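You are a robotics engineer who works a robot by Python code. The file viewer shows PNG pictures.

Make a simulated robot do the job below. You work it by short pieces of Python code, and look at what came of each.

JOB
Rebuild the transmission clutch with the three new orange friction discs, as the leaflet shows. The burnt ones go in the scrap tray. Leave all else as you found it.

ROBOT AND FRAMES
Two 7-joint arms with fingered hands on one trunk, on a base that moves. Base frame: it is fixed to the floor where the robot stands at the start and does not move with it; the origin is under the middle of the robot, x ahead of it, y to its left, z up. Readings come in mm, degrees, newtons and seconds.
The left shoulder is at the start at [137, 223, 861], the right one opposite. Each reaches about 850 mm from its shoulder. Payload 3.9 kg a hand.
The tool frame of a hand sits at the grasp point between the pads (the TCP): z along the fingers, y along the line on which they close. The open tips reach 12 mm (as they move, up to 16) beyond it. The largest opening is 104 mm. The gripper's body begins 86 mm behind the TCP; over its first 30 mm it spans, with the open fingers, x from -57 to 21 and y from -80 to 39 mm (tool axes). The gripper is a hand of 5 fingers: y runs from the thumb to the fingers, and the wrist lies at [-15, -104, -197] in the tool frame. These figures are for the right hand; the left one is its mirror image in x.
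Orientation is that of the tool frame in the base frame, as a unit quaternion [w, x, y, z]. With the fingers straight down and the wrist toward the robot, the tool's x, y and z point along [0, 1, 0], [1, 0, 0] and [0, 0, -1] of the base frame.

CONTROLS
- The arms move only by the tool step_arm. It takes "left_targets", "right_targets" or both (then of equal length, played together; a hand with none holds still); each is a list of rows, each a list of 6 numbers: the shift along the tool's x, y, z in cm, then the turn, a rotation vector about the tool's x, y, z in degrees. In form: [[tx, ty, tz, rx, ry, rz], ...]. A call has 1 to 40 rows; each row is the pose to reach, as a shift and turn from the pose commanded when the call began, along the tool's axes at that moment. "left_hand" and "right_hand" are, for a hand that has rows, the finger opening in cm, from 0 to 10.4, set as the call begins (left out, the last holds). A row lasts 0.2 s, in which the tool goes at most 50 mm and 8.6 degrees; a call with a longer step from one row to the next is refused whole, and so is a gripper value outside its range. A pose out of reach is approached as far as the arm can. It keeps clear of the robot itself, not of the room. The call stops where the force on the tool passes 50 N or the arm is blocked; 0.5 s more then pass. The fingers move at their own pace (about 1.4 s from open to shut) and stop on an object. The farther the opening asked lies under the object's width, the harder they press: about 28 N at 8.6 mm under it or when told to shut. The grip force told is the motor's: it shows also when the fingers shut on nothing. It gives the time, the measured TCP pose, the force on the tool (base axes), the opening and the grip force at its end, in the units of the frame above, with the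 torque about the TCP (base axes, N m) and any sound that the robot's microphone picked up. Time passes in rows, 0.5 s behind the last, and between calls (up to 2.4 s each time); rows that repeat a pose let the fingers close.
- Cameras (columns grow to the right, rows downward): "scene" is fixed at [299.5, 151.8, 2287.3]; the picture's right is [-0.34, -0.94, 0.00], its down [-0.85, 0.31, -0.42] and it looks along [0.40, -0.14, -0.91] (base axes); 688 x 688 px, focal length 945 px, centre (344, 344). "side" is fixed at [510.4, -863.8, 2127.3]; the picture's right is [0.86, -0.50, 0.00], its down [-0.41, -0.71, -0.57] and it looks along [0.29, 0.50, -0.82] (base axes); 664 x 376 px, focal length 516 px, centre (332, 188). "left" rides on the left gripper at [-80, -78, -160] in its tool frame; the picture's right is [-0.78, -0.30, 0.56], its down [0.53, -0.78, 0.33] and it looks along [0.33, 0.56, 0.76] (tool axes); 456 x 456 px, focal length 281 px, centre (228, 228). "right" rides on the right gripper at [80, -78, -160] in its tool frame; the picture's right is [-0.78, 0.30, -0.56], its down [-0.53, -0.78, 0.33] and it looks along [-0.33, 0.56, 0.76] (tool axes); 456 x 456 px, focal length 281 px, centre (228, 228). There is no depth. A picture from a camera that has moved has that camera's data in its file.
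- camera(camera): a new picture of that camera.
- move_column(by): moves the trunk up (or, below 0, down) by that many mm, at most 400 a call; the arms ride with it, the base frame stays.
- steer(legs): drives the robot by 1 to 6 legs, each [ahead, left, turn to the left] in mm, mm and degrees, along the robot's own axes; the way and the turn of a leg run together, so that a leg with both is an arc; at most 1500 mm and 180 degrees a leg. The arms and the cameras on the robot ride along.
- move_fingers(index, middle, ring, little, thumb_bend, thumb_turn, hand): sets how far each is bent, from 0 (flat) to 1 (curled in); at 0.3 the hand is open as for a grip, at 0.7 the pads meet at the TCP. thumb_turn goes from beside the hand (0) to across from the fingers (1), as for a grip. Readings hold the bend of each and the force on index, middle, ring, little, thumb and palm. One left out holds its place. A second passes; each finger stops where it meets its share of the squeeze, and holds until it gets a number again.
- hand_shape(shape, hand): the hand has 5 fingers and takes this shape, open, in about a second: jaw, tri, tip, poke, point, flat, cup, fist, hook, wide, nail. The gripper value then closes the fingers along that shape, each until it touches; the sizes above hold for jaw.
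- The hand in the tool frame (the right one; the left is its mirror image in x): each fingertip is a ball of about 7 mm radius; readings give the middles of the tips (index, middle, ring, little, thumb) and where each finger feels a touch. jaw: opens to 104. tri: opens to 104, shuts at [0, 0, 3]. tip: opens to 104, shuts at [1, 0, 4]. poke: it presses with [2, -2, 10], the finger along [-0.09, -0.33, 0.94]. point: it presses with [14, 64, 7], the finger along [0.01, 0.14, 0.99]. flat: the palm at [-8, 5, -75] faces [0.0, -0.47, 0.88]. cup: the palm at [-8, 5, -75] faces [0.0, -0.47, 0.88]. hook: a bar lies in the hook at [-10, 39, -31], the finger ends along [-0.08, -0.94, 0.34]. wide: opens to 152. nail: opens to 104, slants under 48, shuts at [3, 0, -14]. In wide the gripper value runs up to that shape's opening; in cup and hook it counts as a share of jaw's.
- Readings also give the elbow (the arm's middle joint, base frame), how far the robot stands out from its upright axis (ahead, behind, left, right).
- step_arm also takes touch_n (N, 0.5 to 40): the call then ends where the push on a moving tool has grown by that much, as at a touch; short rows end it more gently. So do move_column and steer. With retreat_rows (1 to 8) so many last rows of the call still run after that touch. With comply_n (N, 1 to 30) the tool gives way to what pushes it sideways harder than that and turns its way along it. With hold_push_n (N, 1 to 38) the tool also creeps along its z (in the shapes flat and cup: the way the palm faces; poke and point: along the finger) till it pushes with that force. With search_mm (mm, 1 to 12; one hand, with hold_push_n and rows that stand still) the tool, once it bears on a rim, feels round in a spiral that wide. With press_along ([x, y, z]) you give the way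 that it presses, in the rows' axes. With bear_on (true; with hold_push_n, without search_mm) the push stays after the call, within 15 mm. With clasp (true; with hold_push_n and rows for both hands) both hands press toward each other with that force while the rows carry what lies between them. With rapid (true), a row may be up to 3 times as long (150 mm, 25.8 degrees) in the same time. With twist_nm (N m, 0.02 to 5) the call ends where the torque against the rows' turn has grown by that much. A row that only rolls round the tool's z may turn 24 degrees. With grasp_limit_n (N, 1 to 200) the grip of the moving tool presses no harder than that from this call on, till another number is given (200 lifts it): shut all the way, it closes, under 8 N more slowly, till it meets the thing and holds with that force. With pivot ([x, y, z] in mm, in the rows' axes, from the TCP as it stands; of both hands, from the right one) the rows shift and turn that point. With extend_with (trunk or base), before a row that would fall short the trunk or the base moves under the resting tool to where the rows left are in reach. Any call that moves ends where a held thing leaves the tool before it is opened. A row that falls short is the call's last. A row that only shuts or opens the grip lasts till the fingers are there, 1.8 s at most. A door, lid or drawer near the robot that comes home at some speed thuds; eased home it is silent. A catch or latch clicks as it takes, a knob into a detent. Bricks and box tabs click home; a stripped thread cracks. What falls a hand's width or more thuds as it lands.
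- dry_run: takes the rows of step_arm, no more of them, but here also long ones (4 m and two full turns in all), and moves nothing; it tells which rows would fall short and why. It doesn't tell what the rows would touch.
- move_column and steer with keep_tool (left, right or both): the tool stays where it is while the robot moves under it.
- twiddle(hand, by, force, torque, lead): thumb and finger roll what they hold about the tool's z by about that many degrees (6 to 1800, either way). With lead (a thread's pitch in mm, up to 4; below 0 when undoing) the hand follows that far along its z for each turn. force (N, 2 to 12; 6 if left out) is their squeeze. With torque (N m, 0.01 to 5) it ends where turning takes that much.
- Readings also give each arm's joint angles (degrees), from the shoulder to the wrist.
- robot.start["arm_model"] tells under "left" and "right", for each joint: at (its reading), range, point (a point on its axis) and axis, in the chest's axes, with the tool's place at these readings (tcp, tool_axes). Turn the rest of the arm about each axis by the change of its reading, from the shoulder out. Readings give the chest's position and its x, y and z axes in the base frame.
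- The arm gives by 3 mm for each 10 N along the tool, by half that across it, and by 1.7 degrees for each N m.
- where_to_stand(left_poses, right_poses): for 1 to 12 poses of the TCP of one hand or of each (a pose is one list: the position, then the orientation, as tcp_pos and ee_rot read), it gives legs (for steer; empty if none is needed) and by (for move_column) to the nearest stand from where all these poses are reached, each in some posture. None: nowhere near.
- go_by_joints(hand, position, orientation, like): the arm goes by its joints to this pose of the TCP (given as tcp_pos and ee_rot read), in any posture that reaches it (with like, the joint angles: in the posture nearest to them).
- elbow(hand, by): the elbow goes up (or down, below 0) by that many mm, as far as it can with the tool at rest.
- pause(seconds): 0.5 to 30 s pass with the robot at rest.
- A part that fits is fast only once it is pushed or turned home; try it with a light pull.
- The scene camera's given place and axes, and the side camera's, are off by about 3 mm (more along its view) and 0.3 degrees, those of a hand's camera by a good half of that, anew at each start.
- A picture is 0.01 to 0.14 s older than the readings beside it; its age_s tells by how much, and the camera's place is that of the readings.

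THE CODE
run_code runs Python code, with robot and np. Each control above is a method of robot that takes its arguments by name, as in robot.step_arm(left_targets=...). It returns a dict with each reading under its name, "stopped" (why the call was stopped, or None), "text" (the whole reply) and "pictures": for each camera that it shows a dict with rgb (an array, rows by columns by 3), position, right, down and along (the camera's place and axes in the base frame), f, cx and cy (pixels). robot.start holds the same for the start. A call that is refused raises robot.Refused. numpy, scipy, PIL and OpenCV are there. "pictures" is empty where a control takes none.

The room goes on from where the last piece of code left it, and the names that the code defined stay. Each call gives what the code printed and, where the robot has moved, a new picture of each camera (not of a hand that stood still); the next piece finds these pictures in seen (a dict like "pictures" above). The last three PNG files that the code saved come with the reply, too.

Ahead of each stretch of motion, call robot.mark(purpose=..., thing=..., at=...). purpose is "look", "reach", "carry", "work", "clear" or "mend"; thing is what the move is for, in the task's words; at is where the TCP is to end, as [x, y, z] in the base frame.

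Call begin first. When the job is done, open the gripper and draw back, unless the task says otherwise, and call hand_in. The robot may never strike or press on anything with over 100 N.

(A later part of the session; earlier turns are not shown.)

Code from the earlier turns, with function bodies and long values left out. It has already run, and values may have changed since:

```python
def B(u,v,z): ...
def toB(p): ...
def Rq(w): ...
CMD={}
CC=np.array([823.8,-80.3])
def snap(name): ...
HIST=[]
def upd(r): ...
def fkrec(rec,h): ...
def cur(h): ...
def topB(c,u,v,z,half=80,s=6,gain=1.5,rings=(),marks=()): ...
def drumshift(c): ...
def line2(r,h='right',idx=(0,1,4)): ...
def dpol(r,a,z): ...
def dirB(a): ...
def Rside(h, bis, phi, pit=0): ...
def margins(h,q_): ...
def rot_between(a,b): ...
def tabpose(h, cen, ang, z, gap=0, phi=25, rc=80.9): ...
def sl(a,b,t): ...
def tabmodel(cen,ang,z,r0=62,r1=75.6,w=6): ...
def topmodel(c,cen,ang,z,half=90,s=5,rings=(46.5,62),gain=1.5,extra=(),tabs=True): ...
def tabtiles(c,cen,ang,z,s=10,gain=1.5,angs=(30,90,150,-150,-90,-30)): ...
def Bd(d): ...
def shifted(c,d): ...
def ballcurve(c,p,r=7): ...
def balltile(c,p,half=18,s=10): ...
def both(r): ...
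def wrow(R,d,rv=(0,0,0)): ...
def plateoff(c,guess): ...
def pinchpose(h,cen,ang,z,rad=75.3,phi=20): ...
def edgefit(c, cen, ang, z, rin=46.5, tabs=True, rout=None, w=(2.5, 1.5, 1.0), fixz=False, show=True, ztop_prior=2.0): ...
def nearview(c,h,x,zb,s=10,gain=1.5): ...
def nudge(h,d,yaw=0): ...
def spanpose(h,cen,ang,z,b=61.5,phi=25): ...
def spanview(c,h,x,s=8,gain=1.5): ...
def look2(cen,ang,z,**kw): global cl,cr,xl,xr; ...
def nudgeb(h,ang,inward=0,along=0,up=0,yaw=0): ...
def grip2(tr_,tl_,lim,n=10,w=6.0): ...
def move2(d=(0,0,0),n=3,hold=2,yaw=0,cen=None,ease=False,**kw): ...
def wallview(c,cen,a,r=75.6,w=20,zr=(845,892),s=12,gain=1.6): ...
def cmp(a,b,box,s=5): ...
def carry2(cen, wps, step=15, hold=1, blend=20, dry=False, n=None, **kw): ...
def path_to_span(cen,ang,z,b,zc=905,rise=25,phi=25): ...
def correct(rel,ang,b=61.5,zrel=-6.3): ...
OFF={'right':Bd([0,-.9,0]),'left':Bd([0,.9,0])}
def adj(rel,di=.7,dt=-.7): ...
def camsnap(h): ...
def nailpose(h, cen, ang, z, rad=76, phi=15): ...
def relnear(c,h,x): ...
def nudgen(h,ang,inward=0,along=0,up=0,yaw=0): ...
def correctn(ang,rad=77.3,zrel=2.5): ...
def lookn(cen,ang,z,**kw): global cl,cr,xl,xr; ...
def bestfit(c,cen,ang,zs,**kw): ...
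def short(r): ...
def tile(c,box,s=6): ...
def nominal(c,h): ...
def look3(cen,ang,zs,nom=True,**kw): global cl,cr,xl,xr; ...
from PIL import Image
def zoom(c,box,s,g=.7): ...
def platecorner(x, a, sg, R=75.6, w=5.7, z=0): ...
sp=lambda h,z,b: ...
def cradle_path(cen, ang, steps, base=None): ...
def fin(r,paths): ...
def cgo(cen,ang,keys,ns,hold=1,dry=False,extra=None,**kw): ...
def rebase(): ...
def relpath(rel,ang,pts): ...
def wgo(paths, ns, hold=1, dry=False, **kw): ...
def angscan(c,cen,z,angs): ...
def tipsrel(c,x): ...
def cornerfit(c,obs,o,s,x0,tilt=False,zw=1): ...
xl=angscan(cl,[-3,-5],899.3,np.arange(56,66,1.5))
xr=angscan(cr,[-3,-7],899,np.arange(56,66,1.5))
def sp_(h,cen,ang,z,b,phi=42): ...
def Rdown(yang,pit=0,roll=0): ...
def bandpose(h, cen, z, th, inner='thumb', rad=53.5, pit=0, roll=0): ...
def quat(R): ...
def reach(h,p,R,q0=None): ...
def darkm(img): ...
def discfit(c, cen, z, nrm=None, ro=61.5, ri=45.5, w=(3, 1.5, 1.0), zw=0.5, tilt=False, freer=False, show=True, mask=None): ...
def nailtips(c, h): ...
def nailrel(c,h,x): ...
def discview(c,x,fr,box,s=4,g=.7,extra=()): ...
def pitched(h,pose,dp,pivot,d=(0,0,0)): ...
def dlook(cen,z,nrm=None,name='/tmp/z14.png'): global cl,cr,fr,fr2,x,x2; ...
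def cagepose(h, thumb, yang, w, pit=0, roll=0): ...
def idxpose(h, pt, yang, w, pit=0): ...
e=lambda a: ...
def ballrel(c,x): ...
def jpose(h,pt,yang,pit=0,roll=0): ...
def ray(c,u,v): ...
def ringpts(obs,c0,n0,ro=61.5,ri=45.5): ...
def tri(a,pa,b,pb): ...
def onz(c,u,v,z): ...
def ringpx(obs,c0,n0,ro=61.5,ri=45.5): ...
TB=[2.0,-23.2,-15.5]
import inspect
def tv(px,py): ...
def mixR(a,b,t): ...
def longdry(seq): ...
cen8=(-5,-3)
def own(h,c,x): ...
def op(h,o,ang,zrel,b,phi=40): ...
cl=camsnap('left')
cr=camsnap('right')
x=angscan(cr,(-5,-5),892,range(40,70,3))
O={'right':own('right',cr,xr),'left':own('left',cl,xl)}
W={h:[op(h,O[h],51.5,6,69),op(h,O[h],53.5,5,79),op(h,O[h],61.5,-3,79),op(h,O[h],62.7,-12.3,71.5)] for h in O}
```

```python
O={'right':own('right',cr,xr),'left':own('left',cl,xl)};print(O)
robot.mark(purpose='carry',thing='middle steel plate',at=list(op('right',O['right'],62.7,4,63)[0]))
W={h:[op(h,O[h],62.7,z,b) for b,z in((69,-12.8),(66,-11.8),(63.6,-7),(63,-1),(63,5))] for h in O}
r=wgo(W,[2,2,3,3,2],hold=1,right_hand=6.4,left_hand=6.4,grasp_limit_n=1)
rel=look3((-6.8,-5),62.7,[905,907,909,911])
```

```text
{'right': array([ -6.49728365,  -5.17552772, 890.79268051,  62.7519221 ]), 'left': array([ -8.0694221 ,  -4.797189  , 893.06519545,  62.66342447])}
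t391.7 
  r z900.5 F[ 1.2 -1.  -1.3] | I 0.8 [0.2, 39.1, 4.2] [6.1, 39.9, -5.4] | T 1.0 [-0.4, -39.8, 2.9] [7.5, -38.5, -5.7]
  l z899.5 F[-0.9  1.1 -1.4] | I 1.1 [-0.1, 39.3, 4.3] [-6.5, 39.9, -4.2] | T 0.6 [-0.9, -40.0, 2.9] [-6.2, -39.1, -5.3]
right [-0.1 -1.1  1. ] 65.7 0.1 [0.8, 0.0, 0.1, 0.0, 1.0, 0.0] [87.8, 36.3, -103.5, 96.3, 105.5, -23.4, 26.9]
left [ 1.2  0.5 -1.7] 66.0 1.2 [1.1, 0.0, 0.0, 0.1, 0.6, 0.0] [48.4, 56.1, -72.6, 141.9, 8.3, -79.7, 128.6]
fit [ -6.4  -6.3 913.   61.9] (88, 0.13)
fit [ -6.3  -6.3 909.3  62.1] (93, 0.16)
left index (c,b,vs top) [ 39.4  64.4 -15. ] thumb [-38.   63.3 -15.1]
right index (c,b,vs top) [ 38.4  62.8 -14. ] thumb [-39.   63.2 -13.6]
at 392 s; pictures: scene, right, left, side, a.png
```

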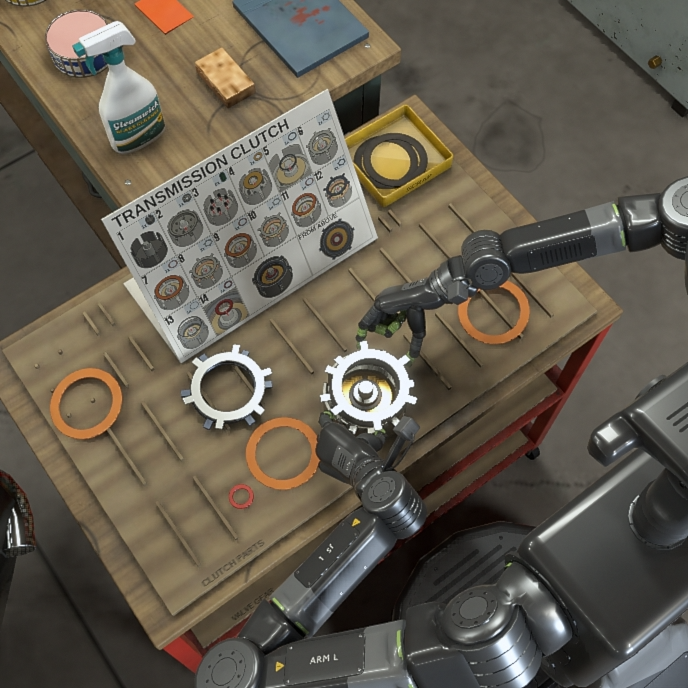

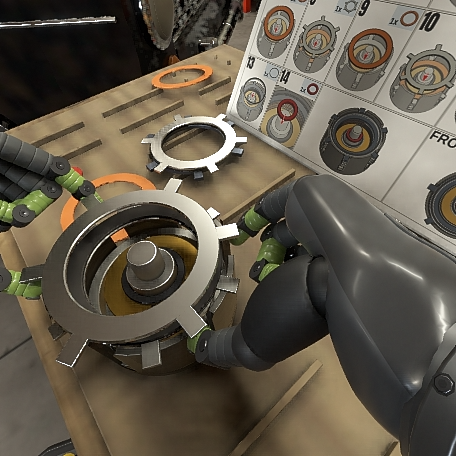

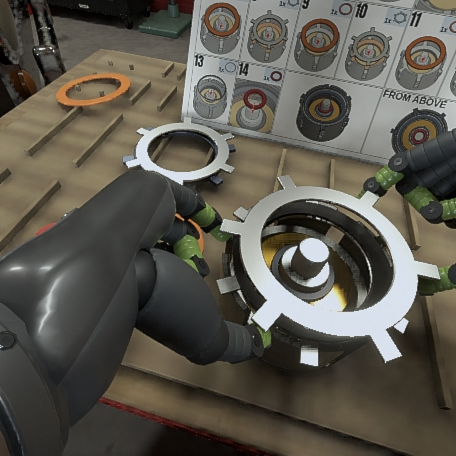

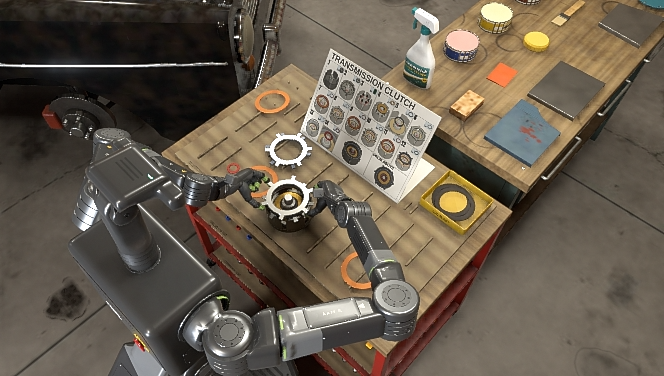

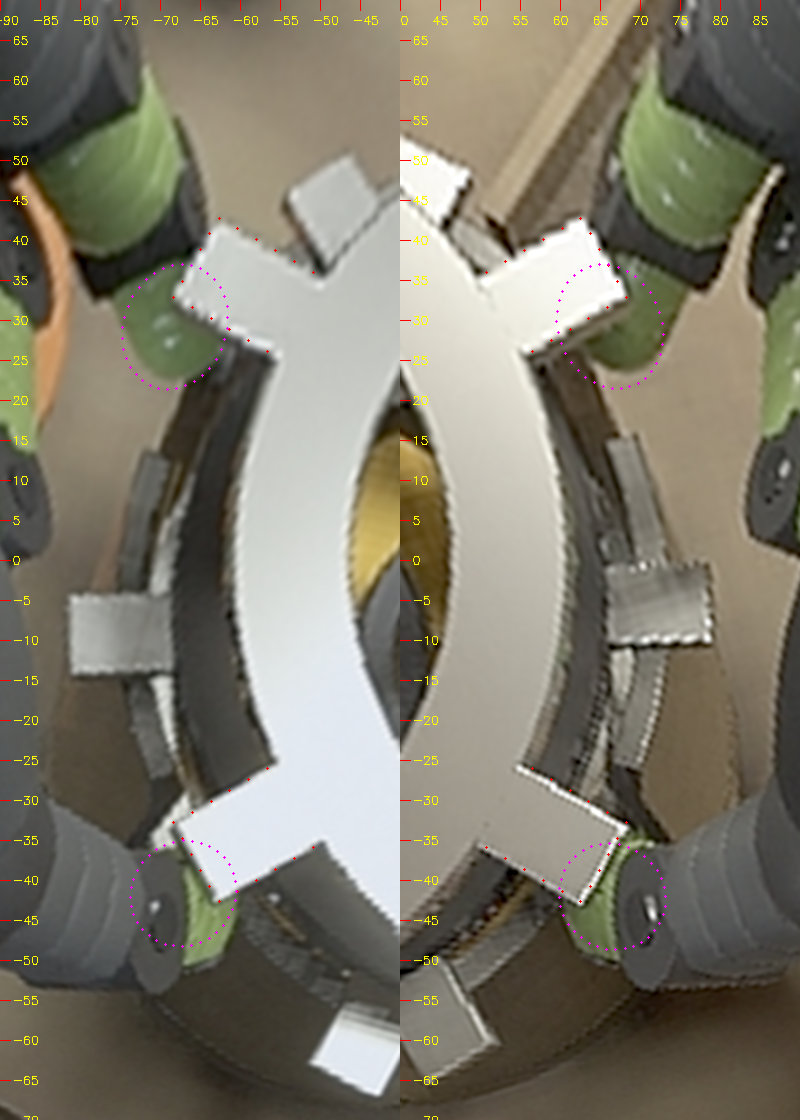

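```python
keys=[(3,3,18,-2,0,0),(55,65,26,-20,.4,-2),(135,148,12,-39,1.0,-6),(163,177,-34,-44,1.5,-8)]
P=cgo((-6.4,-6.3),62.7,keys,[4,9,10,8],dry=True)
robot.mark(purpose='carry',thing='middle steel plate',at=list(P['right'][-1][0]))
r=cgo((-6.4,-6.3),62.7,keys,[4,9,10,8],hold=1)
rel=look3((156.6,170.7),18,[872,874,876,878,880])
```

```text
31 every row is in reach
left fingertips at the last pose, as now bent (base frame): [[959.0, 198.0, 864.0], [911.0, 230.0, 903.0], [907.0, 247.0, 901.0], [905.0, 260.0, 901.0], [879.0, 192.0, 863.0]]
right fingertips at the last pose, as now bent (base frame): [[972.0, 68.0, 863.0], [930.0, 30.0, 901.0], [929.0, 12.0, 899.0], [929.0, -1.0, 899.0], [892.0, 61.0, 862.0]]
t399.2 
  r z864.9 F[-0.7 -2.  -0.8] | I 0.7 [-0.3, 38.5, 3.8] [6.0, 38.3, -5.0] | T 0.9 [-1.5, -41.7, 2.7] [6.2, -40.7, -6.6]
  l z867.5 F[ 0.4  1.  -0.3] | I 0.9 [-0.1, 39.3, 4.3] [-6.3, 39.6, -5.9] | T 0.7 [0.9, -39.8, 2.7] [-6.1, -39.5, -5.7]
right [ 0.8 -0.1 -0. ] 66.9 1.1 [0.7, 0.0, 0.1, 0.0, 0.9, 0.0] [79.8, -3.3, -95.6, 65.8, 35.8, -52.5, 111.5]
left [-1.2  2.7  0.2] 65.0 1.3 [0.9, 0.0, 0.0, 0.0, 0.7, 0.0] [67.1, 49.9, -66.6, 58.2, 113.2, -50.4, -11.4]
fit [154.9 173.5 880.   18.3] (70, 0.17)
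fit [155.5 171.9 876.5  18.4] (70, 0.17)
left index (c,b,vs top) [ 39.8  65.8 -15.7] thumb [-37.6  64.9 -16.1]
right index (c,b,vs top) [ 40.6  63.4 -15.6] thumb [-36.8  63.9 -15.9]
at 399 s; pictures: scene, right, left, side, a.png
```

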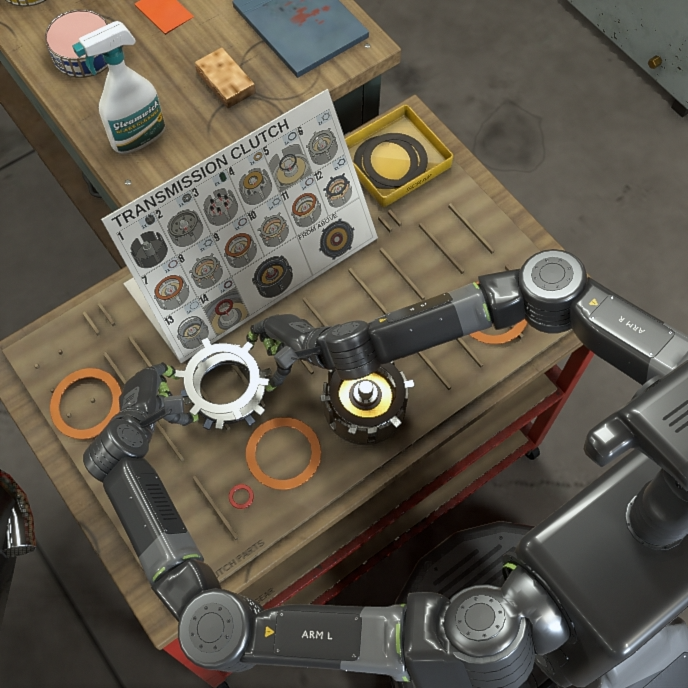

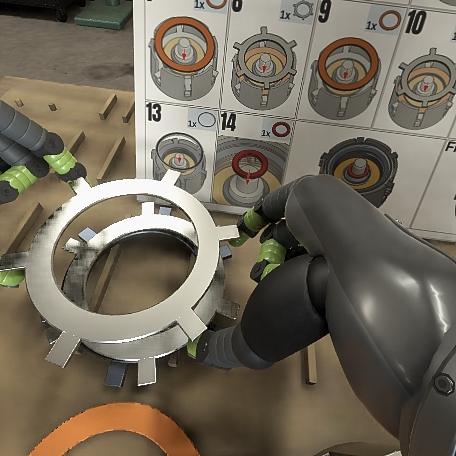

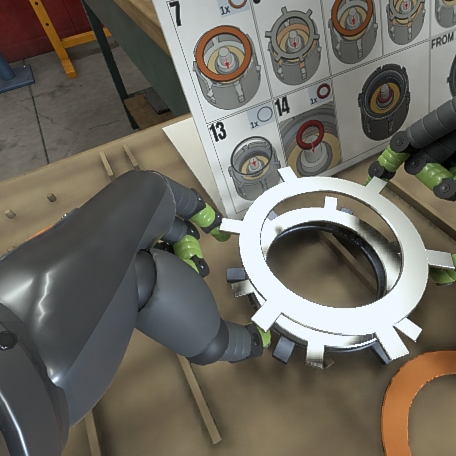

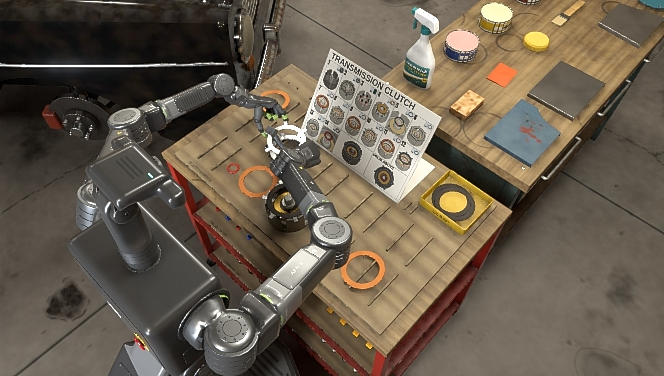

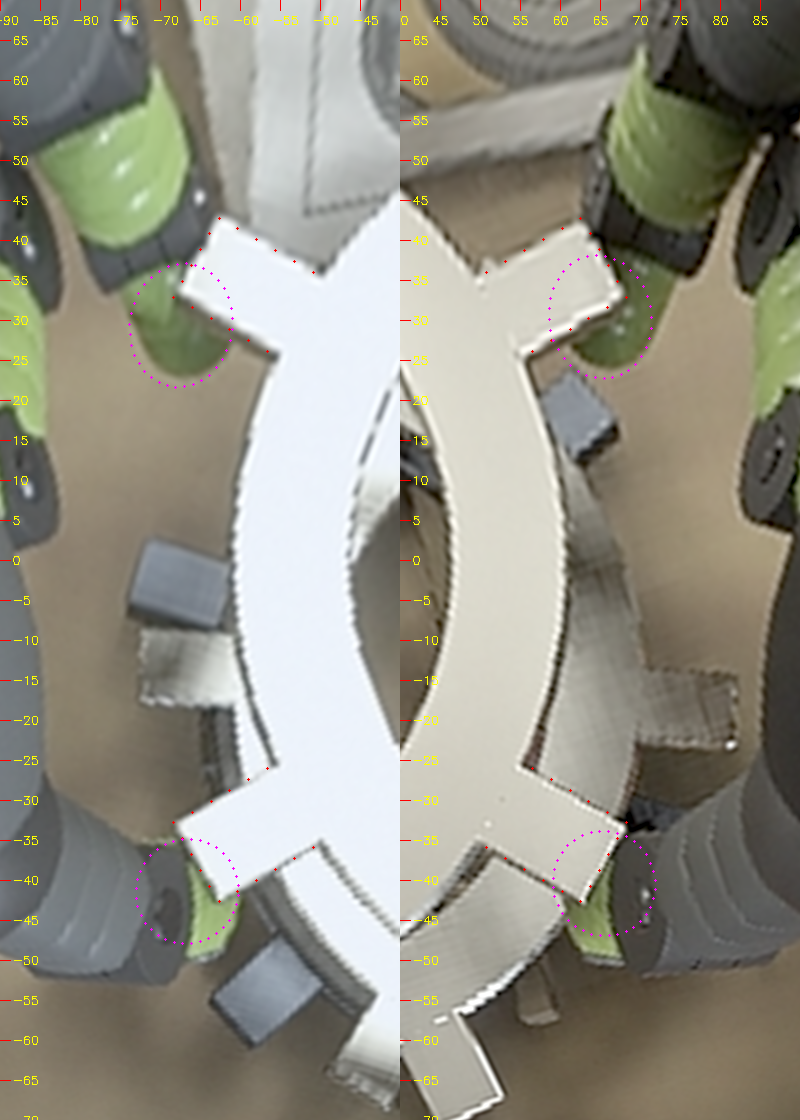

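```python
keys=[(.5,-2,-22,0,0,0),(.5,-2,-30,0,1.0,0),(.5,-2,-33.5,0,3.2,0)]
robot.mark(purpose='carry',thing='middle steel plate',at=list(CMD['right'][0]+Bd((.5,-2,-33.5))))
r=cgo((155.5,172),18.5,keys,[6,3,4],hold=1,touch_n=3.5)
rel=look3((156,170.5),18.3,[839.7,841.5,843])
```

```text
t402.1 
  r z831.4 F[ 0.   0.1 -1.6] | I 0.5 [-0.3, 38.5, 3.8] [6.3, 36.0, 0.5] | T 0.3 [0.4, -42.6, 2.5] [5.6, -39.4, -1.0]
  l z831.5 F[-0.1  0.6 -1. ] | I 0.4 [0.2, 39.6, 3.6] [-7.3, 38.6, -3.1] | T 0.5 [0.8, -38.8, 2.6] [-5.7, -37.9, -4.8]
right [ 0.5 -0.5  0.1] 66.6 1.9 [0.5, 0.1, 0.0, 0.0, 0.3, 0.0] [74.0, -3.0, -92.8, 63.7, 30.3, -51.1, 109.8]
left [ 0.2  0.9 -1.5] 65.0 1.1 [0.4, 0.0, 0.1, 0.1, 0.5, 0.1] [63.8, 47.1, -65.1, 53.7, 114.2, -49.2, -16.2]
fit [157.4 172.1 842.6  17.3] (69, 0.23)
fit [155.  168.6 841.1  17.9] (75, 0.25)
left index (c,b,vs top) [ 38.9  68.1 -12.4] thumb [-38.5  65.9 -12.8]
right index (c,b,vs top) [ 41.3  67.2 -12. ] thumb [-36.1  68.4 -12.3]
at 402 s; pictures: scene, right, left, side, a.png
```

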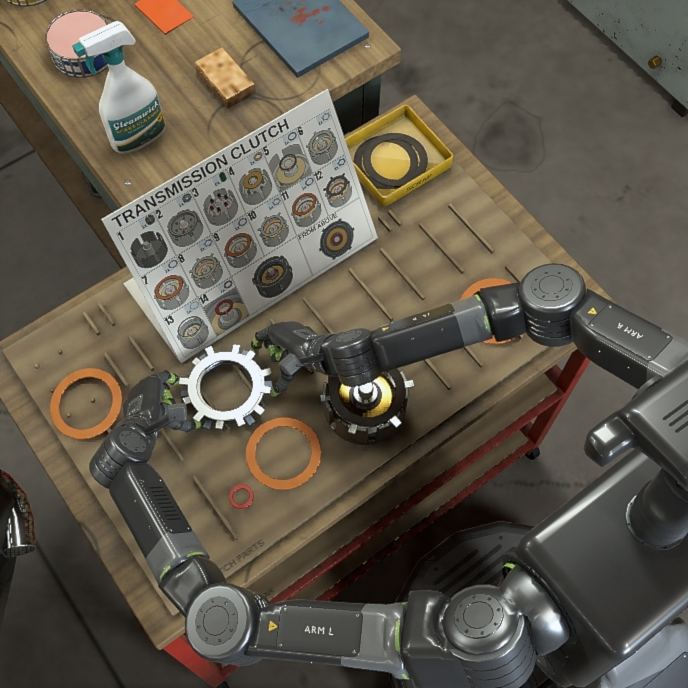

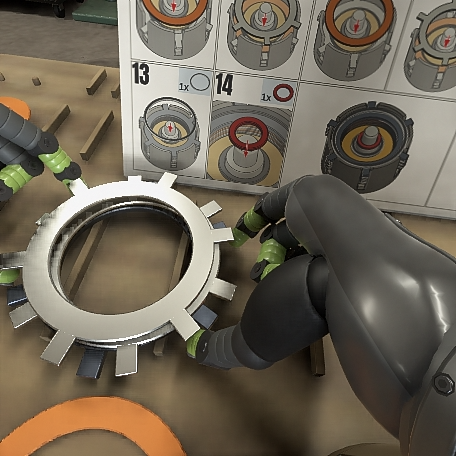

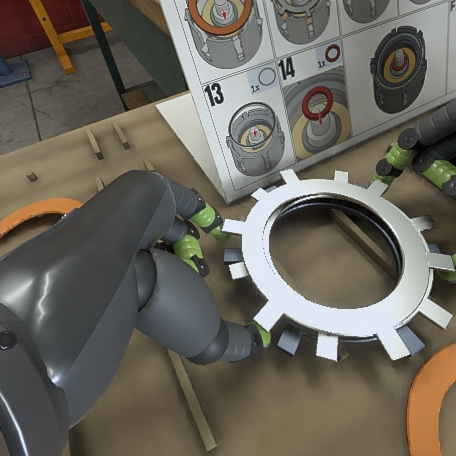

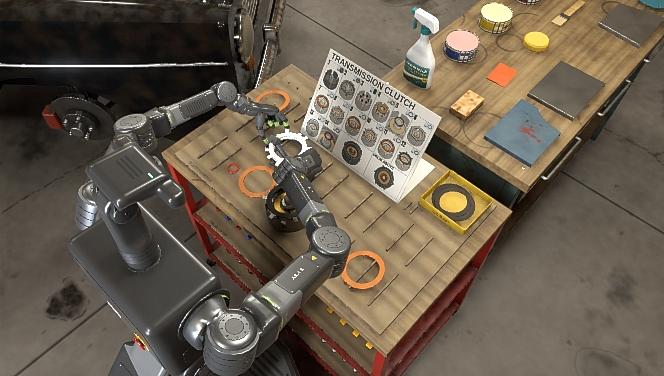

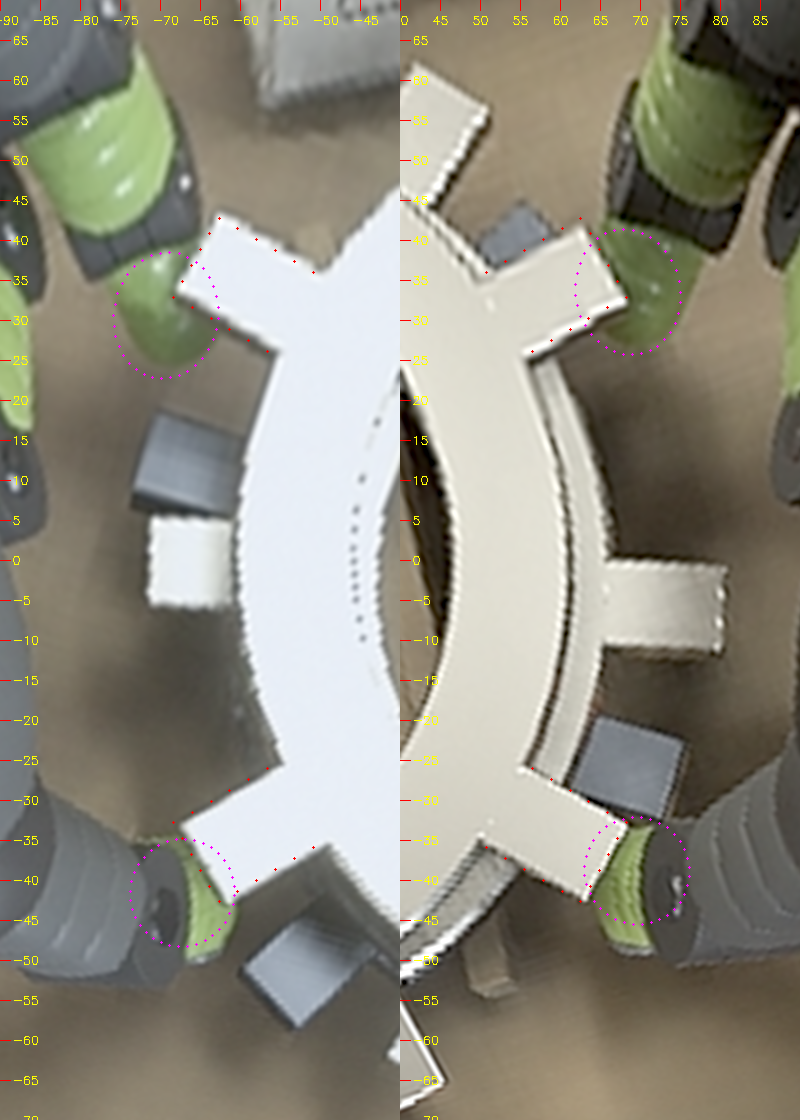

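```python
keys=[(0,0,0,0,2.5,0),(0,0,1.5,0,7,0),(0,0,12,0,13,0),(0,0,45,0,16,0)]
robot.mark(purpose='clear',thing='middle steel plate',at=list(CMD['right'][0]+Bd((0,-16,45))))
r=cgo((156,170.5),18,keys,[3,2,2,3],hold=0,right_hand=7.0,left_hand=7.0)
rel=look3((156,170.5),17.8,[839.7])
cs=snap('scene')
Image.fromarray(topB(cs,75,85,880,half=180,s=3,gain=1)).save('/tmp/k8.png')
```

```text
t405.1 
  r z877.4 F[0.4 0.5 0.1] | I 0.0 [0.1, 41.6, 4.5] None | T 0.0 [0.1, -43.1, 3.4] None
  l z878.3 F[-0.3  0.2  0. ] | I 0.1 [0.0, 42.0, 4.5] None | T 0.0 [-0.6, -43.6, 2.5] None
right [-0.2  0.5  1.1] 71.2 0.0 [0.0, 0.0, 0.0, 0.2, 0.0, 0.0] [77.3, 1.2, -89.8, 71.8, 33.2, -56.4, 108.1]
left [-1.7  2.  -0.7] 69.0 0.0 [0.1, 0.0, 0.0, 0.0, 0.0, 0.0] [68.9, 49.1, -66.5, 53.5, 115.2, -53.8, -15.0]
fit [156.3 170.2 839.4  18.1] (80, 0.16)
fit [156.7 168.8 841.5  18.3] (93, 0.16)
left index (c,b,vs top) [39.  85.1 35.3] thumb [-38.4  84.6  35. ]
right index (c,b,vs top) [41.1 82.2 35.2] thumb [-36.3  82.9  34.7]
at 405 s; pictures: scene, right, left, side, a.png, k8.png
```

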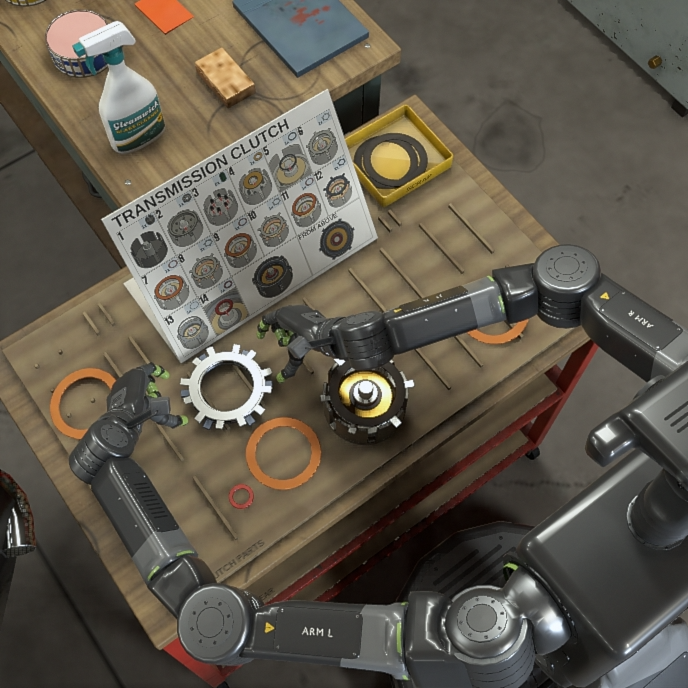

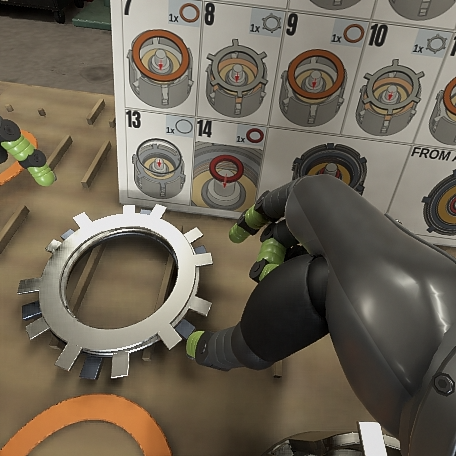

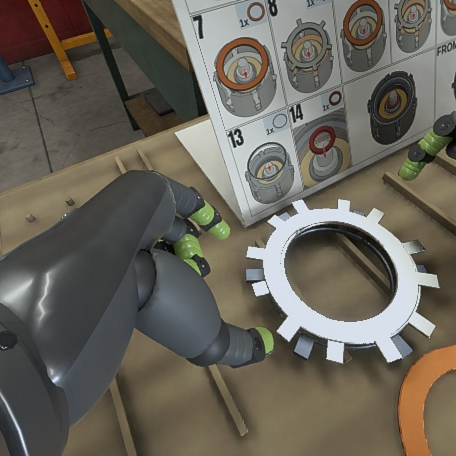

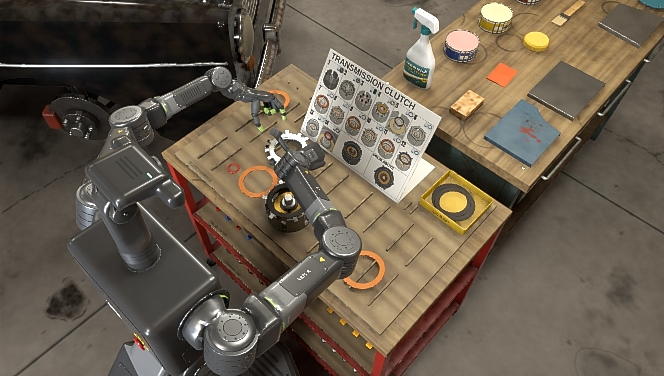

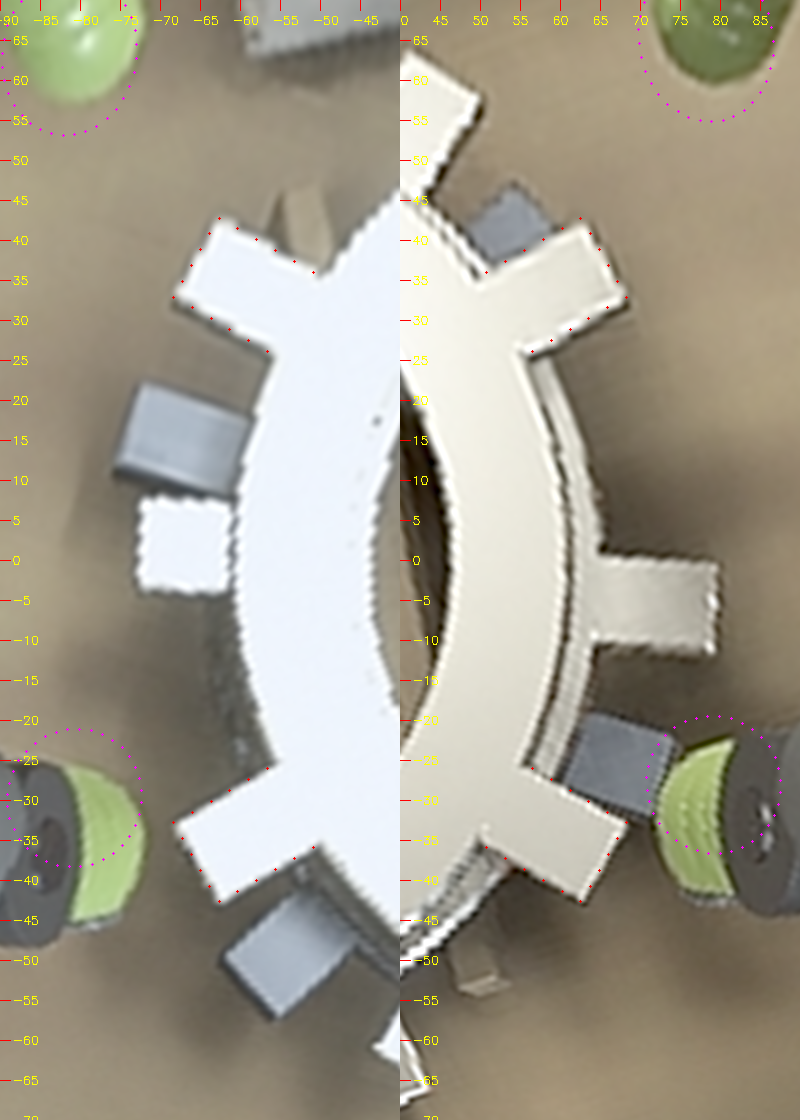

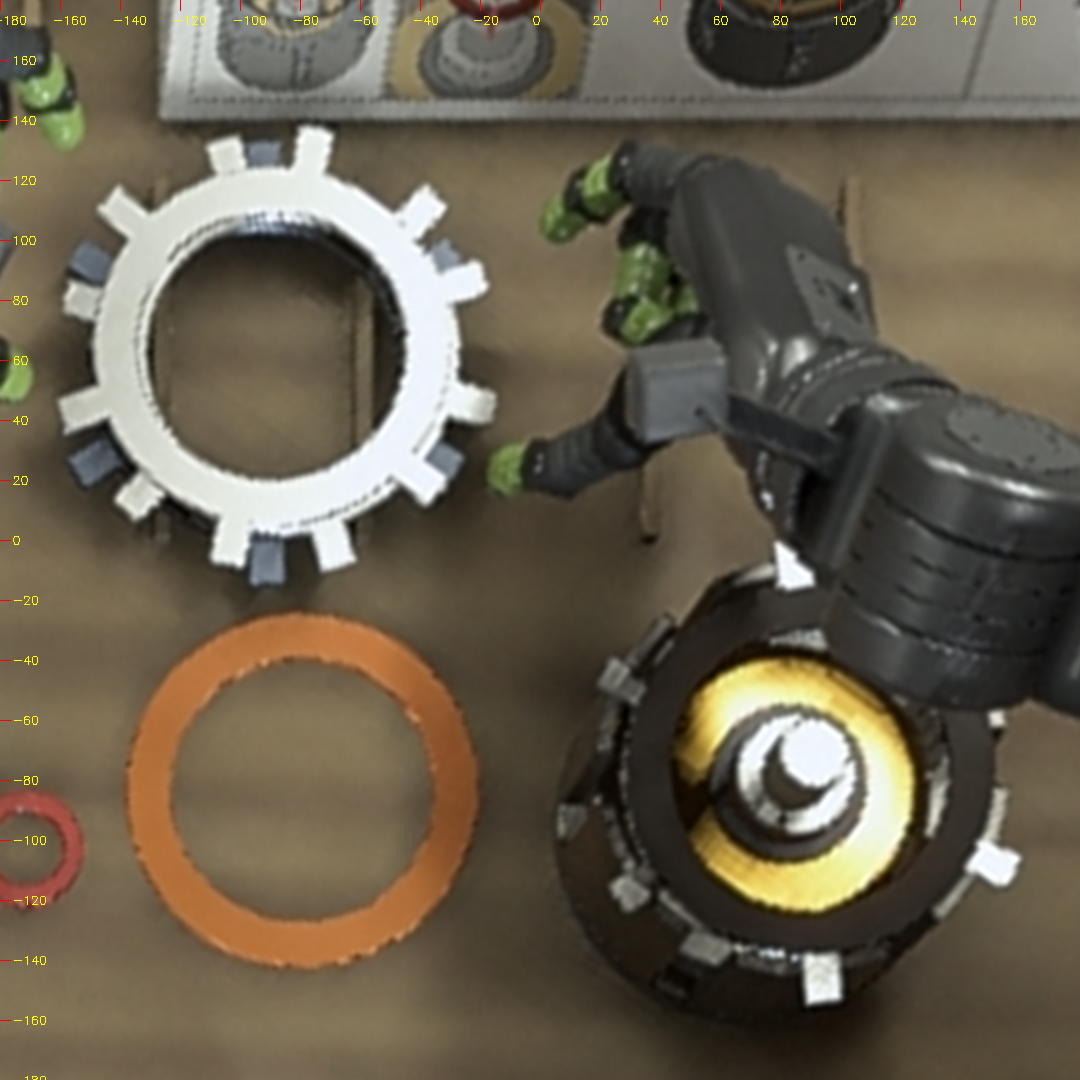

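```python
last=None
for h_ in HIST:
    if 'right_tcp_pos' in h_ and 300<h_['clock']<362 and h_['right_tcp_pos']!=last:
        last=h_['right_tcp_pos'];R=Rq(h_['right_ee_rot']);y=R.apply([0,1,0]);yb=toB(np.r_[CC+y[:2],0])
        ft=h_['right_fingertips']
        print(h_['clock'],toB(last).round(1),'yaw %.1f pit %.1f'%(np.degrees(np.arctan2(yb[1],yb[0])),-np.degrees(np.arcsin(y[2]))),'w',h_['right_grip_width'],ft[0],ft[4],h_['right_finger forces'][0],h_['right_finger forces'][4],h_['right_joint angles'],h_.get('stopped'))
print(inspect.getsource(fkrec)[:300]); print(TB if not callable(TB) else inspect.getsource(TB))
```

```text
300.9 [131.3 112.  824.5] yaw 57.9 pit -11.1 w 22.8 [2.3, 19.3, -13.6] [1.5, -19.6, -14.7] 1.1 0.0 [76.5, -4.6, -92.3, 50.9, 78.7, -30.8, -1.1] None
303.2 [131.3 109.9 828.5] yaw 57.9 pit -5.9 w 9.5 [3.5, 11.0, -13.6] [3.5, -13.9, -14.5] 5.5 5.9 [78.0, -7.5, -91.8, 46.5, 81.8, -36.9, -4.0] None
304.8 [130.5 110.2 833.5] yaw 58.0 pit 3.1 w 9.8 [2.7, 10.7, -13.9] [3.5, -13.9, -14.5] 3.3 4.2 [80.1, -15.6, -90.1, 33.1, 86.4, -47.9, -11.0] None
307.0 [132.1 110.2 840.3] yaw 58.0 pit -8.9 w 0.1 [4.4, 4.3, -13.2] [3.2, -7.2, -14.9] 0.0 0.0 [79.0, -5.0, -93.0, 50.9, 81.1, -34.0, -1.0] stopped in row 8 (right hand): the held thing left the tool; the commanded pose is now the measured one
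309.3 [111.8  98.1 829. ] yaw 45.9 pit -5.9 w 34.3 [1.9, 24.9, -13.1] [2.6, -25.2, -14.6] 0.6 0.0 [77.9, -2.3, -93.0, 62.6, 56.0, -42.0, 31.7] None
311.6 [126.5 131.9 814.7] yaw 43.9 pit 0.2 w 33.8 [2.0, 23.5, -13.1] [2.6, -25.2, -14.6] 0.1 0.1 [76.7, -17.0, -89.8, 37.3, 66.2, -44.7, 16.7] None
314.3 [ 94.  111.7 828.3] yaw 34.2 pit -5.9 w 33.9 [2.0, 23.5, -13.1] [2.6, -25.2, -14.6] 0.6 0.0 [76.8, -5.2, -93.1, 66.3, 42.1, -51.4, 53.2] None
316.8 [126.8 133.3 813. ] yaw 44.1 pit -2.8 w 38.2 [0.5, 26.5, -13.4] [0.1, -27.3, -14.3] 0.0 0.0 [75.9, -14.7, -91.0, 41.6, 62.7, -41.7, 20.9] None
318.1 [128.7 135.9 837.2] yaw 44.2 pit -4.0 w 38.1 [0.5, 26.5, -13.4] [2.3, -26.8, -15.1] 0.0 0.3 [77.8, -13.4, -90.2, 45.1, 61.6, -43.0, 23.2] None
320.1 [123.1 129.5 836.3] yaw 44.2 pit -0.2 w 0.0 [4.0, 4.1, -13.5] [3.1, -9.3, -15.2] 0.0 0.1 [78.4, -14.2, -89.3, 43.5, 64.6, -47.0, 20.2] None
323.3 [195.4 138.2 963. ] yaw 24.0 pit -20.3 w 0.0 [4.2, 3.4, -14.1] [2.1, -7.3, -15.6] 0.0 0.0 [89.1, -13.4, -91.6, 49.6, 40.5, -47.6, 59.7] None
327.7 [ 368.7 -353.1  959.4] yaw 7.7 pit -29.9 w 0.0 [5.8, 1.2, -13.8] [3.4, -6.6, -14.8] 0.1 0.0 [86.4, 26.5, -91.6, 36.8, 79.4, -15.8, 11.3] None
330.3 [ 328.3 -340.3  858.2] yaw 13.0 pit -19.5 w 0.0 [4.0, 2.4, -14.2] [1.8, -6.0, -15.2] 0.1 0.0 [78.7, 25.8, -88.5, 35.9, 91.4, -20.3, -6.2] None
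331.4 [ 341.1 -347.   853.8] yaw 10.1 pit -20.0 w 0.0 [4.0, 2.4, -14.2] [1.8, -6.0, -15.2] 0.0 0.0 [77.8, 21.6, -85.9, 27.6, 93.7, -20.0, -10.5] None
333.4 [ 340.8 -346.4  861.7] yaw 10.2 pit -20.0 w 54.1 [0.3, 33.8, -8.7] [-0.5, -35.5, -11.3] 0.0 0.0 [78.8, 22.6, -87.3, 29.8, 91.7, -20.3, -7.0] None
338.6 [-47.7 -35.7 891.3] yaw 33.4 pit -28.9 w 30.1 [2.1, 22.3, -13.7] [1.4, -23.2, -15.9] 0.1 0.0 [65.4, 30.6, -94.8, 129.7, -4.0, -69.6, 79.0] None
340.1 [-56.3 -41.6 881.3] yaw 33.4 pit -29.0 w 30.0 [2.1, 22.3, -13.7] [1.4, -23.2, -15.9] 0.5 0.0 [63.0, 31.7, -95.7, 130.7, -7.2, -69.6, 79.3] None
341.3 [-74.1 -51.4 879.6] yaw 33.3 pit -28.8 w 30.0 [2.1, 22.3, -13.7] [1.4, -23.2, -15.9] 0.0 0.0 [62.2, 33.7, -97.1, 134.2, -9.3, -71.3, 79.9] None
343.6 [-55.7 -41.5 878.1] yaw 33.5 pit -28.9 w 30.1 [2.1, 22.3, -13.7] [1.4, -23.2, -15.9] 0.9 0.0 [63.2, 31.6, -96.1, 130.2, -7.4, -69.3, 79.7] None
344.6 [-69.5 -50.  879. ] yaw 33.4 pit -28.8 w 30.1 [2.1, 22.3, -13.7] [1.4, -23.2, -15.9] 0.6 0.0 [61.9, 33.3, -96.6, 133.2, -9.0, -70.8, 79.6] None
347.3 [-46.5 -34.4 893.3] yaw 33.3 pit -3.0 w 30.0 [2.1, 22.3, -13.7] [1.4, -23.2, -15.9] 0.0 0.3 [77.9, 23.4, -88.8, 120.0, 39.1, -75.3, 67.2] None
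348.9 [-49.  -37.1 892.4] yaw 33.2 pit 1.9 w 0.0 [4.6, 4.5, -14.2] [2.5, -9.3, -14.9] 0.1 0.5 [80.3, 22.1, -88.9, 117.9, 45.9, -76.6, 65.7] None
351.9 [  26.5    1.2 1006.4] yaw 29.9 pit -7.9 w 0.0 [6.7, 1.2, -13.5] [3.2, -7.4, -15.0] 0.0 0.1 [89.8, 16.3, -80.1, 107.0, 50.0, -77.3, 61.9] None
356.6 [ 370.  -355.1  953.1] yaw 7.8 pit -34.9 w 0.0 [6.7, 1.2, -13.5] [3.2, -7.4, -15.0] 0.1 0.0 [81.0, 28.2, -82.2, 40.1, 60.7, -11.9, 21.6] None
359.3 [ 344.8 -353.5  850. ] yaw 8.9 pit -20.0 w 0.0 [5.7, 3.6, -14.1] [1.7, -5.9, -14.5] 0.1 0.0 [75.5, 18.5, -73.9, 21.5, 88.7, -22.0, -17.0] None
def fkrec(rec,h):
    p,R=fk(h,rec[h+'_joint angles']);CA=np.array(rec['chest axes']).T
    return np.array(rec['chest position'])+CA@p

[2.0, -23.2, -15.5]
at 405 s; pictures: none, as the robot has not moved
```

```python
Rc=Rdown(33.3,-29);hovR=(B(-48.5,-36.3,884),Rc)
hovL=sp_('left',(-4.5,-3),33.5,905,112,40)
pr,Rr=CMD['right'];pl,Rl=CMD['left']
WR=[(pr+Bd((-22,-15,45)),mixR(Rr,Rc,.12)),(B(35,0,945),mixR(Rr,Rc,.55)),(B(-42,-33,918),Rc),hovR]
WL=[(pl+Bd((-20,-3,20)),mixR(Rl,hovL[1],.1)),(B(65,205,915),mixR(Rl,hovL[1],.5)),(B(0,128,912),hovL[1]),hovL]
robot.mark(purpose='reach',thing='burnt friction disc',at=list(hovR[0]))
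wgo({'right':WR,'left':WL},[3,5,5,4],dry=True)
r=upd(robot.hand_shape(shape='nail',hand='right'))
r=wgo({'right':WR,'left':WL},[3,5,5,4],hold=1,right_hand=3.0,left_hand=6.4,grasp_limit_n=8)
cr=camsnap('right');cl=camsnap('left')
x,fr=discfit(cr,(-5,-5),889.5);nailrel(cr,'right',x);ballrel(cr,x)
x2,fr2=discfit(cl,(-5,-3),889.5)
Image.fromarray(np.hstack([discview(cr,x,fr,(60,170,300,410),4,.55,extra=nailtips(cr,'right')),discview(cl,x2,fr2,(216,100,456,340),4,.55)])).save('/tmp/k9.png')
```

```text
17 every row is in reach
left fingertips at the last pose, as now bent (base frame): [[821.0, 37.0, 904.0], [764.0, 58.0, 937.0], [755.0, 74.0, 933.0], [750.0, 85.0, 931.0], [741.0, 9.0, 904.0]]
right fingertips at the last pose, as now bent (base frame): [[812.0, -99.0, 901.0], [777.0, -154.0, 924.0], [785.0, -170.0, 929.0], [790.0, -180.0, 935.0], [764.0, -156.0, 861.0]]
t410.7 
  r z884.3 F[-0.7 -0.4 -0.4] | I 0.0 [2.4, 21.8, -13.7] None | T 0.0 [2.3, -22.9, -14.9] None
  l z907.6 F[-0.6  0.6  0.2] | I 0.0 [0.4, 37.9, 4.1] None | T 0.0 [-0.4, -39.8, 2.9] None
right [-0.4  1.   0.6] 30.2 0.0 [0.0, 0.1, 0.1, 0.0, 0.0, 0.0] [82.1, 26.9, -112.4, 129.7, -4.8, -70.9, 97.1]
left [-1.4  1.4 -0.3] 62.7 0.0 [0.0, 0.1, 0.0, 0.1, 0.0, 0.0] [60.0, 75.8, -75.0, 124.9, 53.5, -30.0, 78.8]
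disc [ -8.   -3.7 890.8] slope [0. 0.] r [61.5 45.5] n 96 mad 0.27
   I R 42.5 th -144.2 z vs top 7.5
   T R 71.7 th -145.1 z vs top -7.2
  ball I R 40.6 th -144.1 z vs top 16.6
  ball T R 80.3 th -145.3 z vs top -4.0
disc [-3.800e+00 -8.000e-01  8.896e+02] slope [-0.  0.] r [61.5 45.5] n 129 mad 0.21
at 411 s; pictures: scene, right, left, side, k9.png
```

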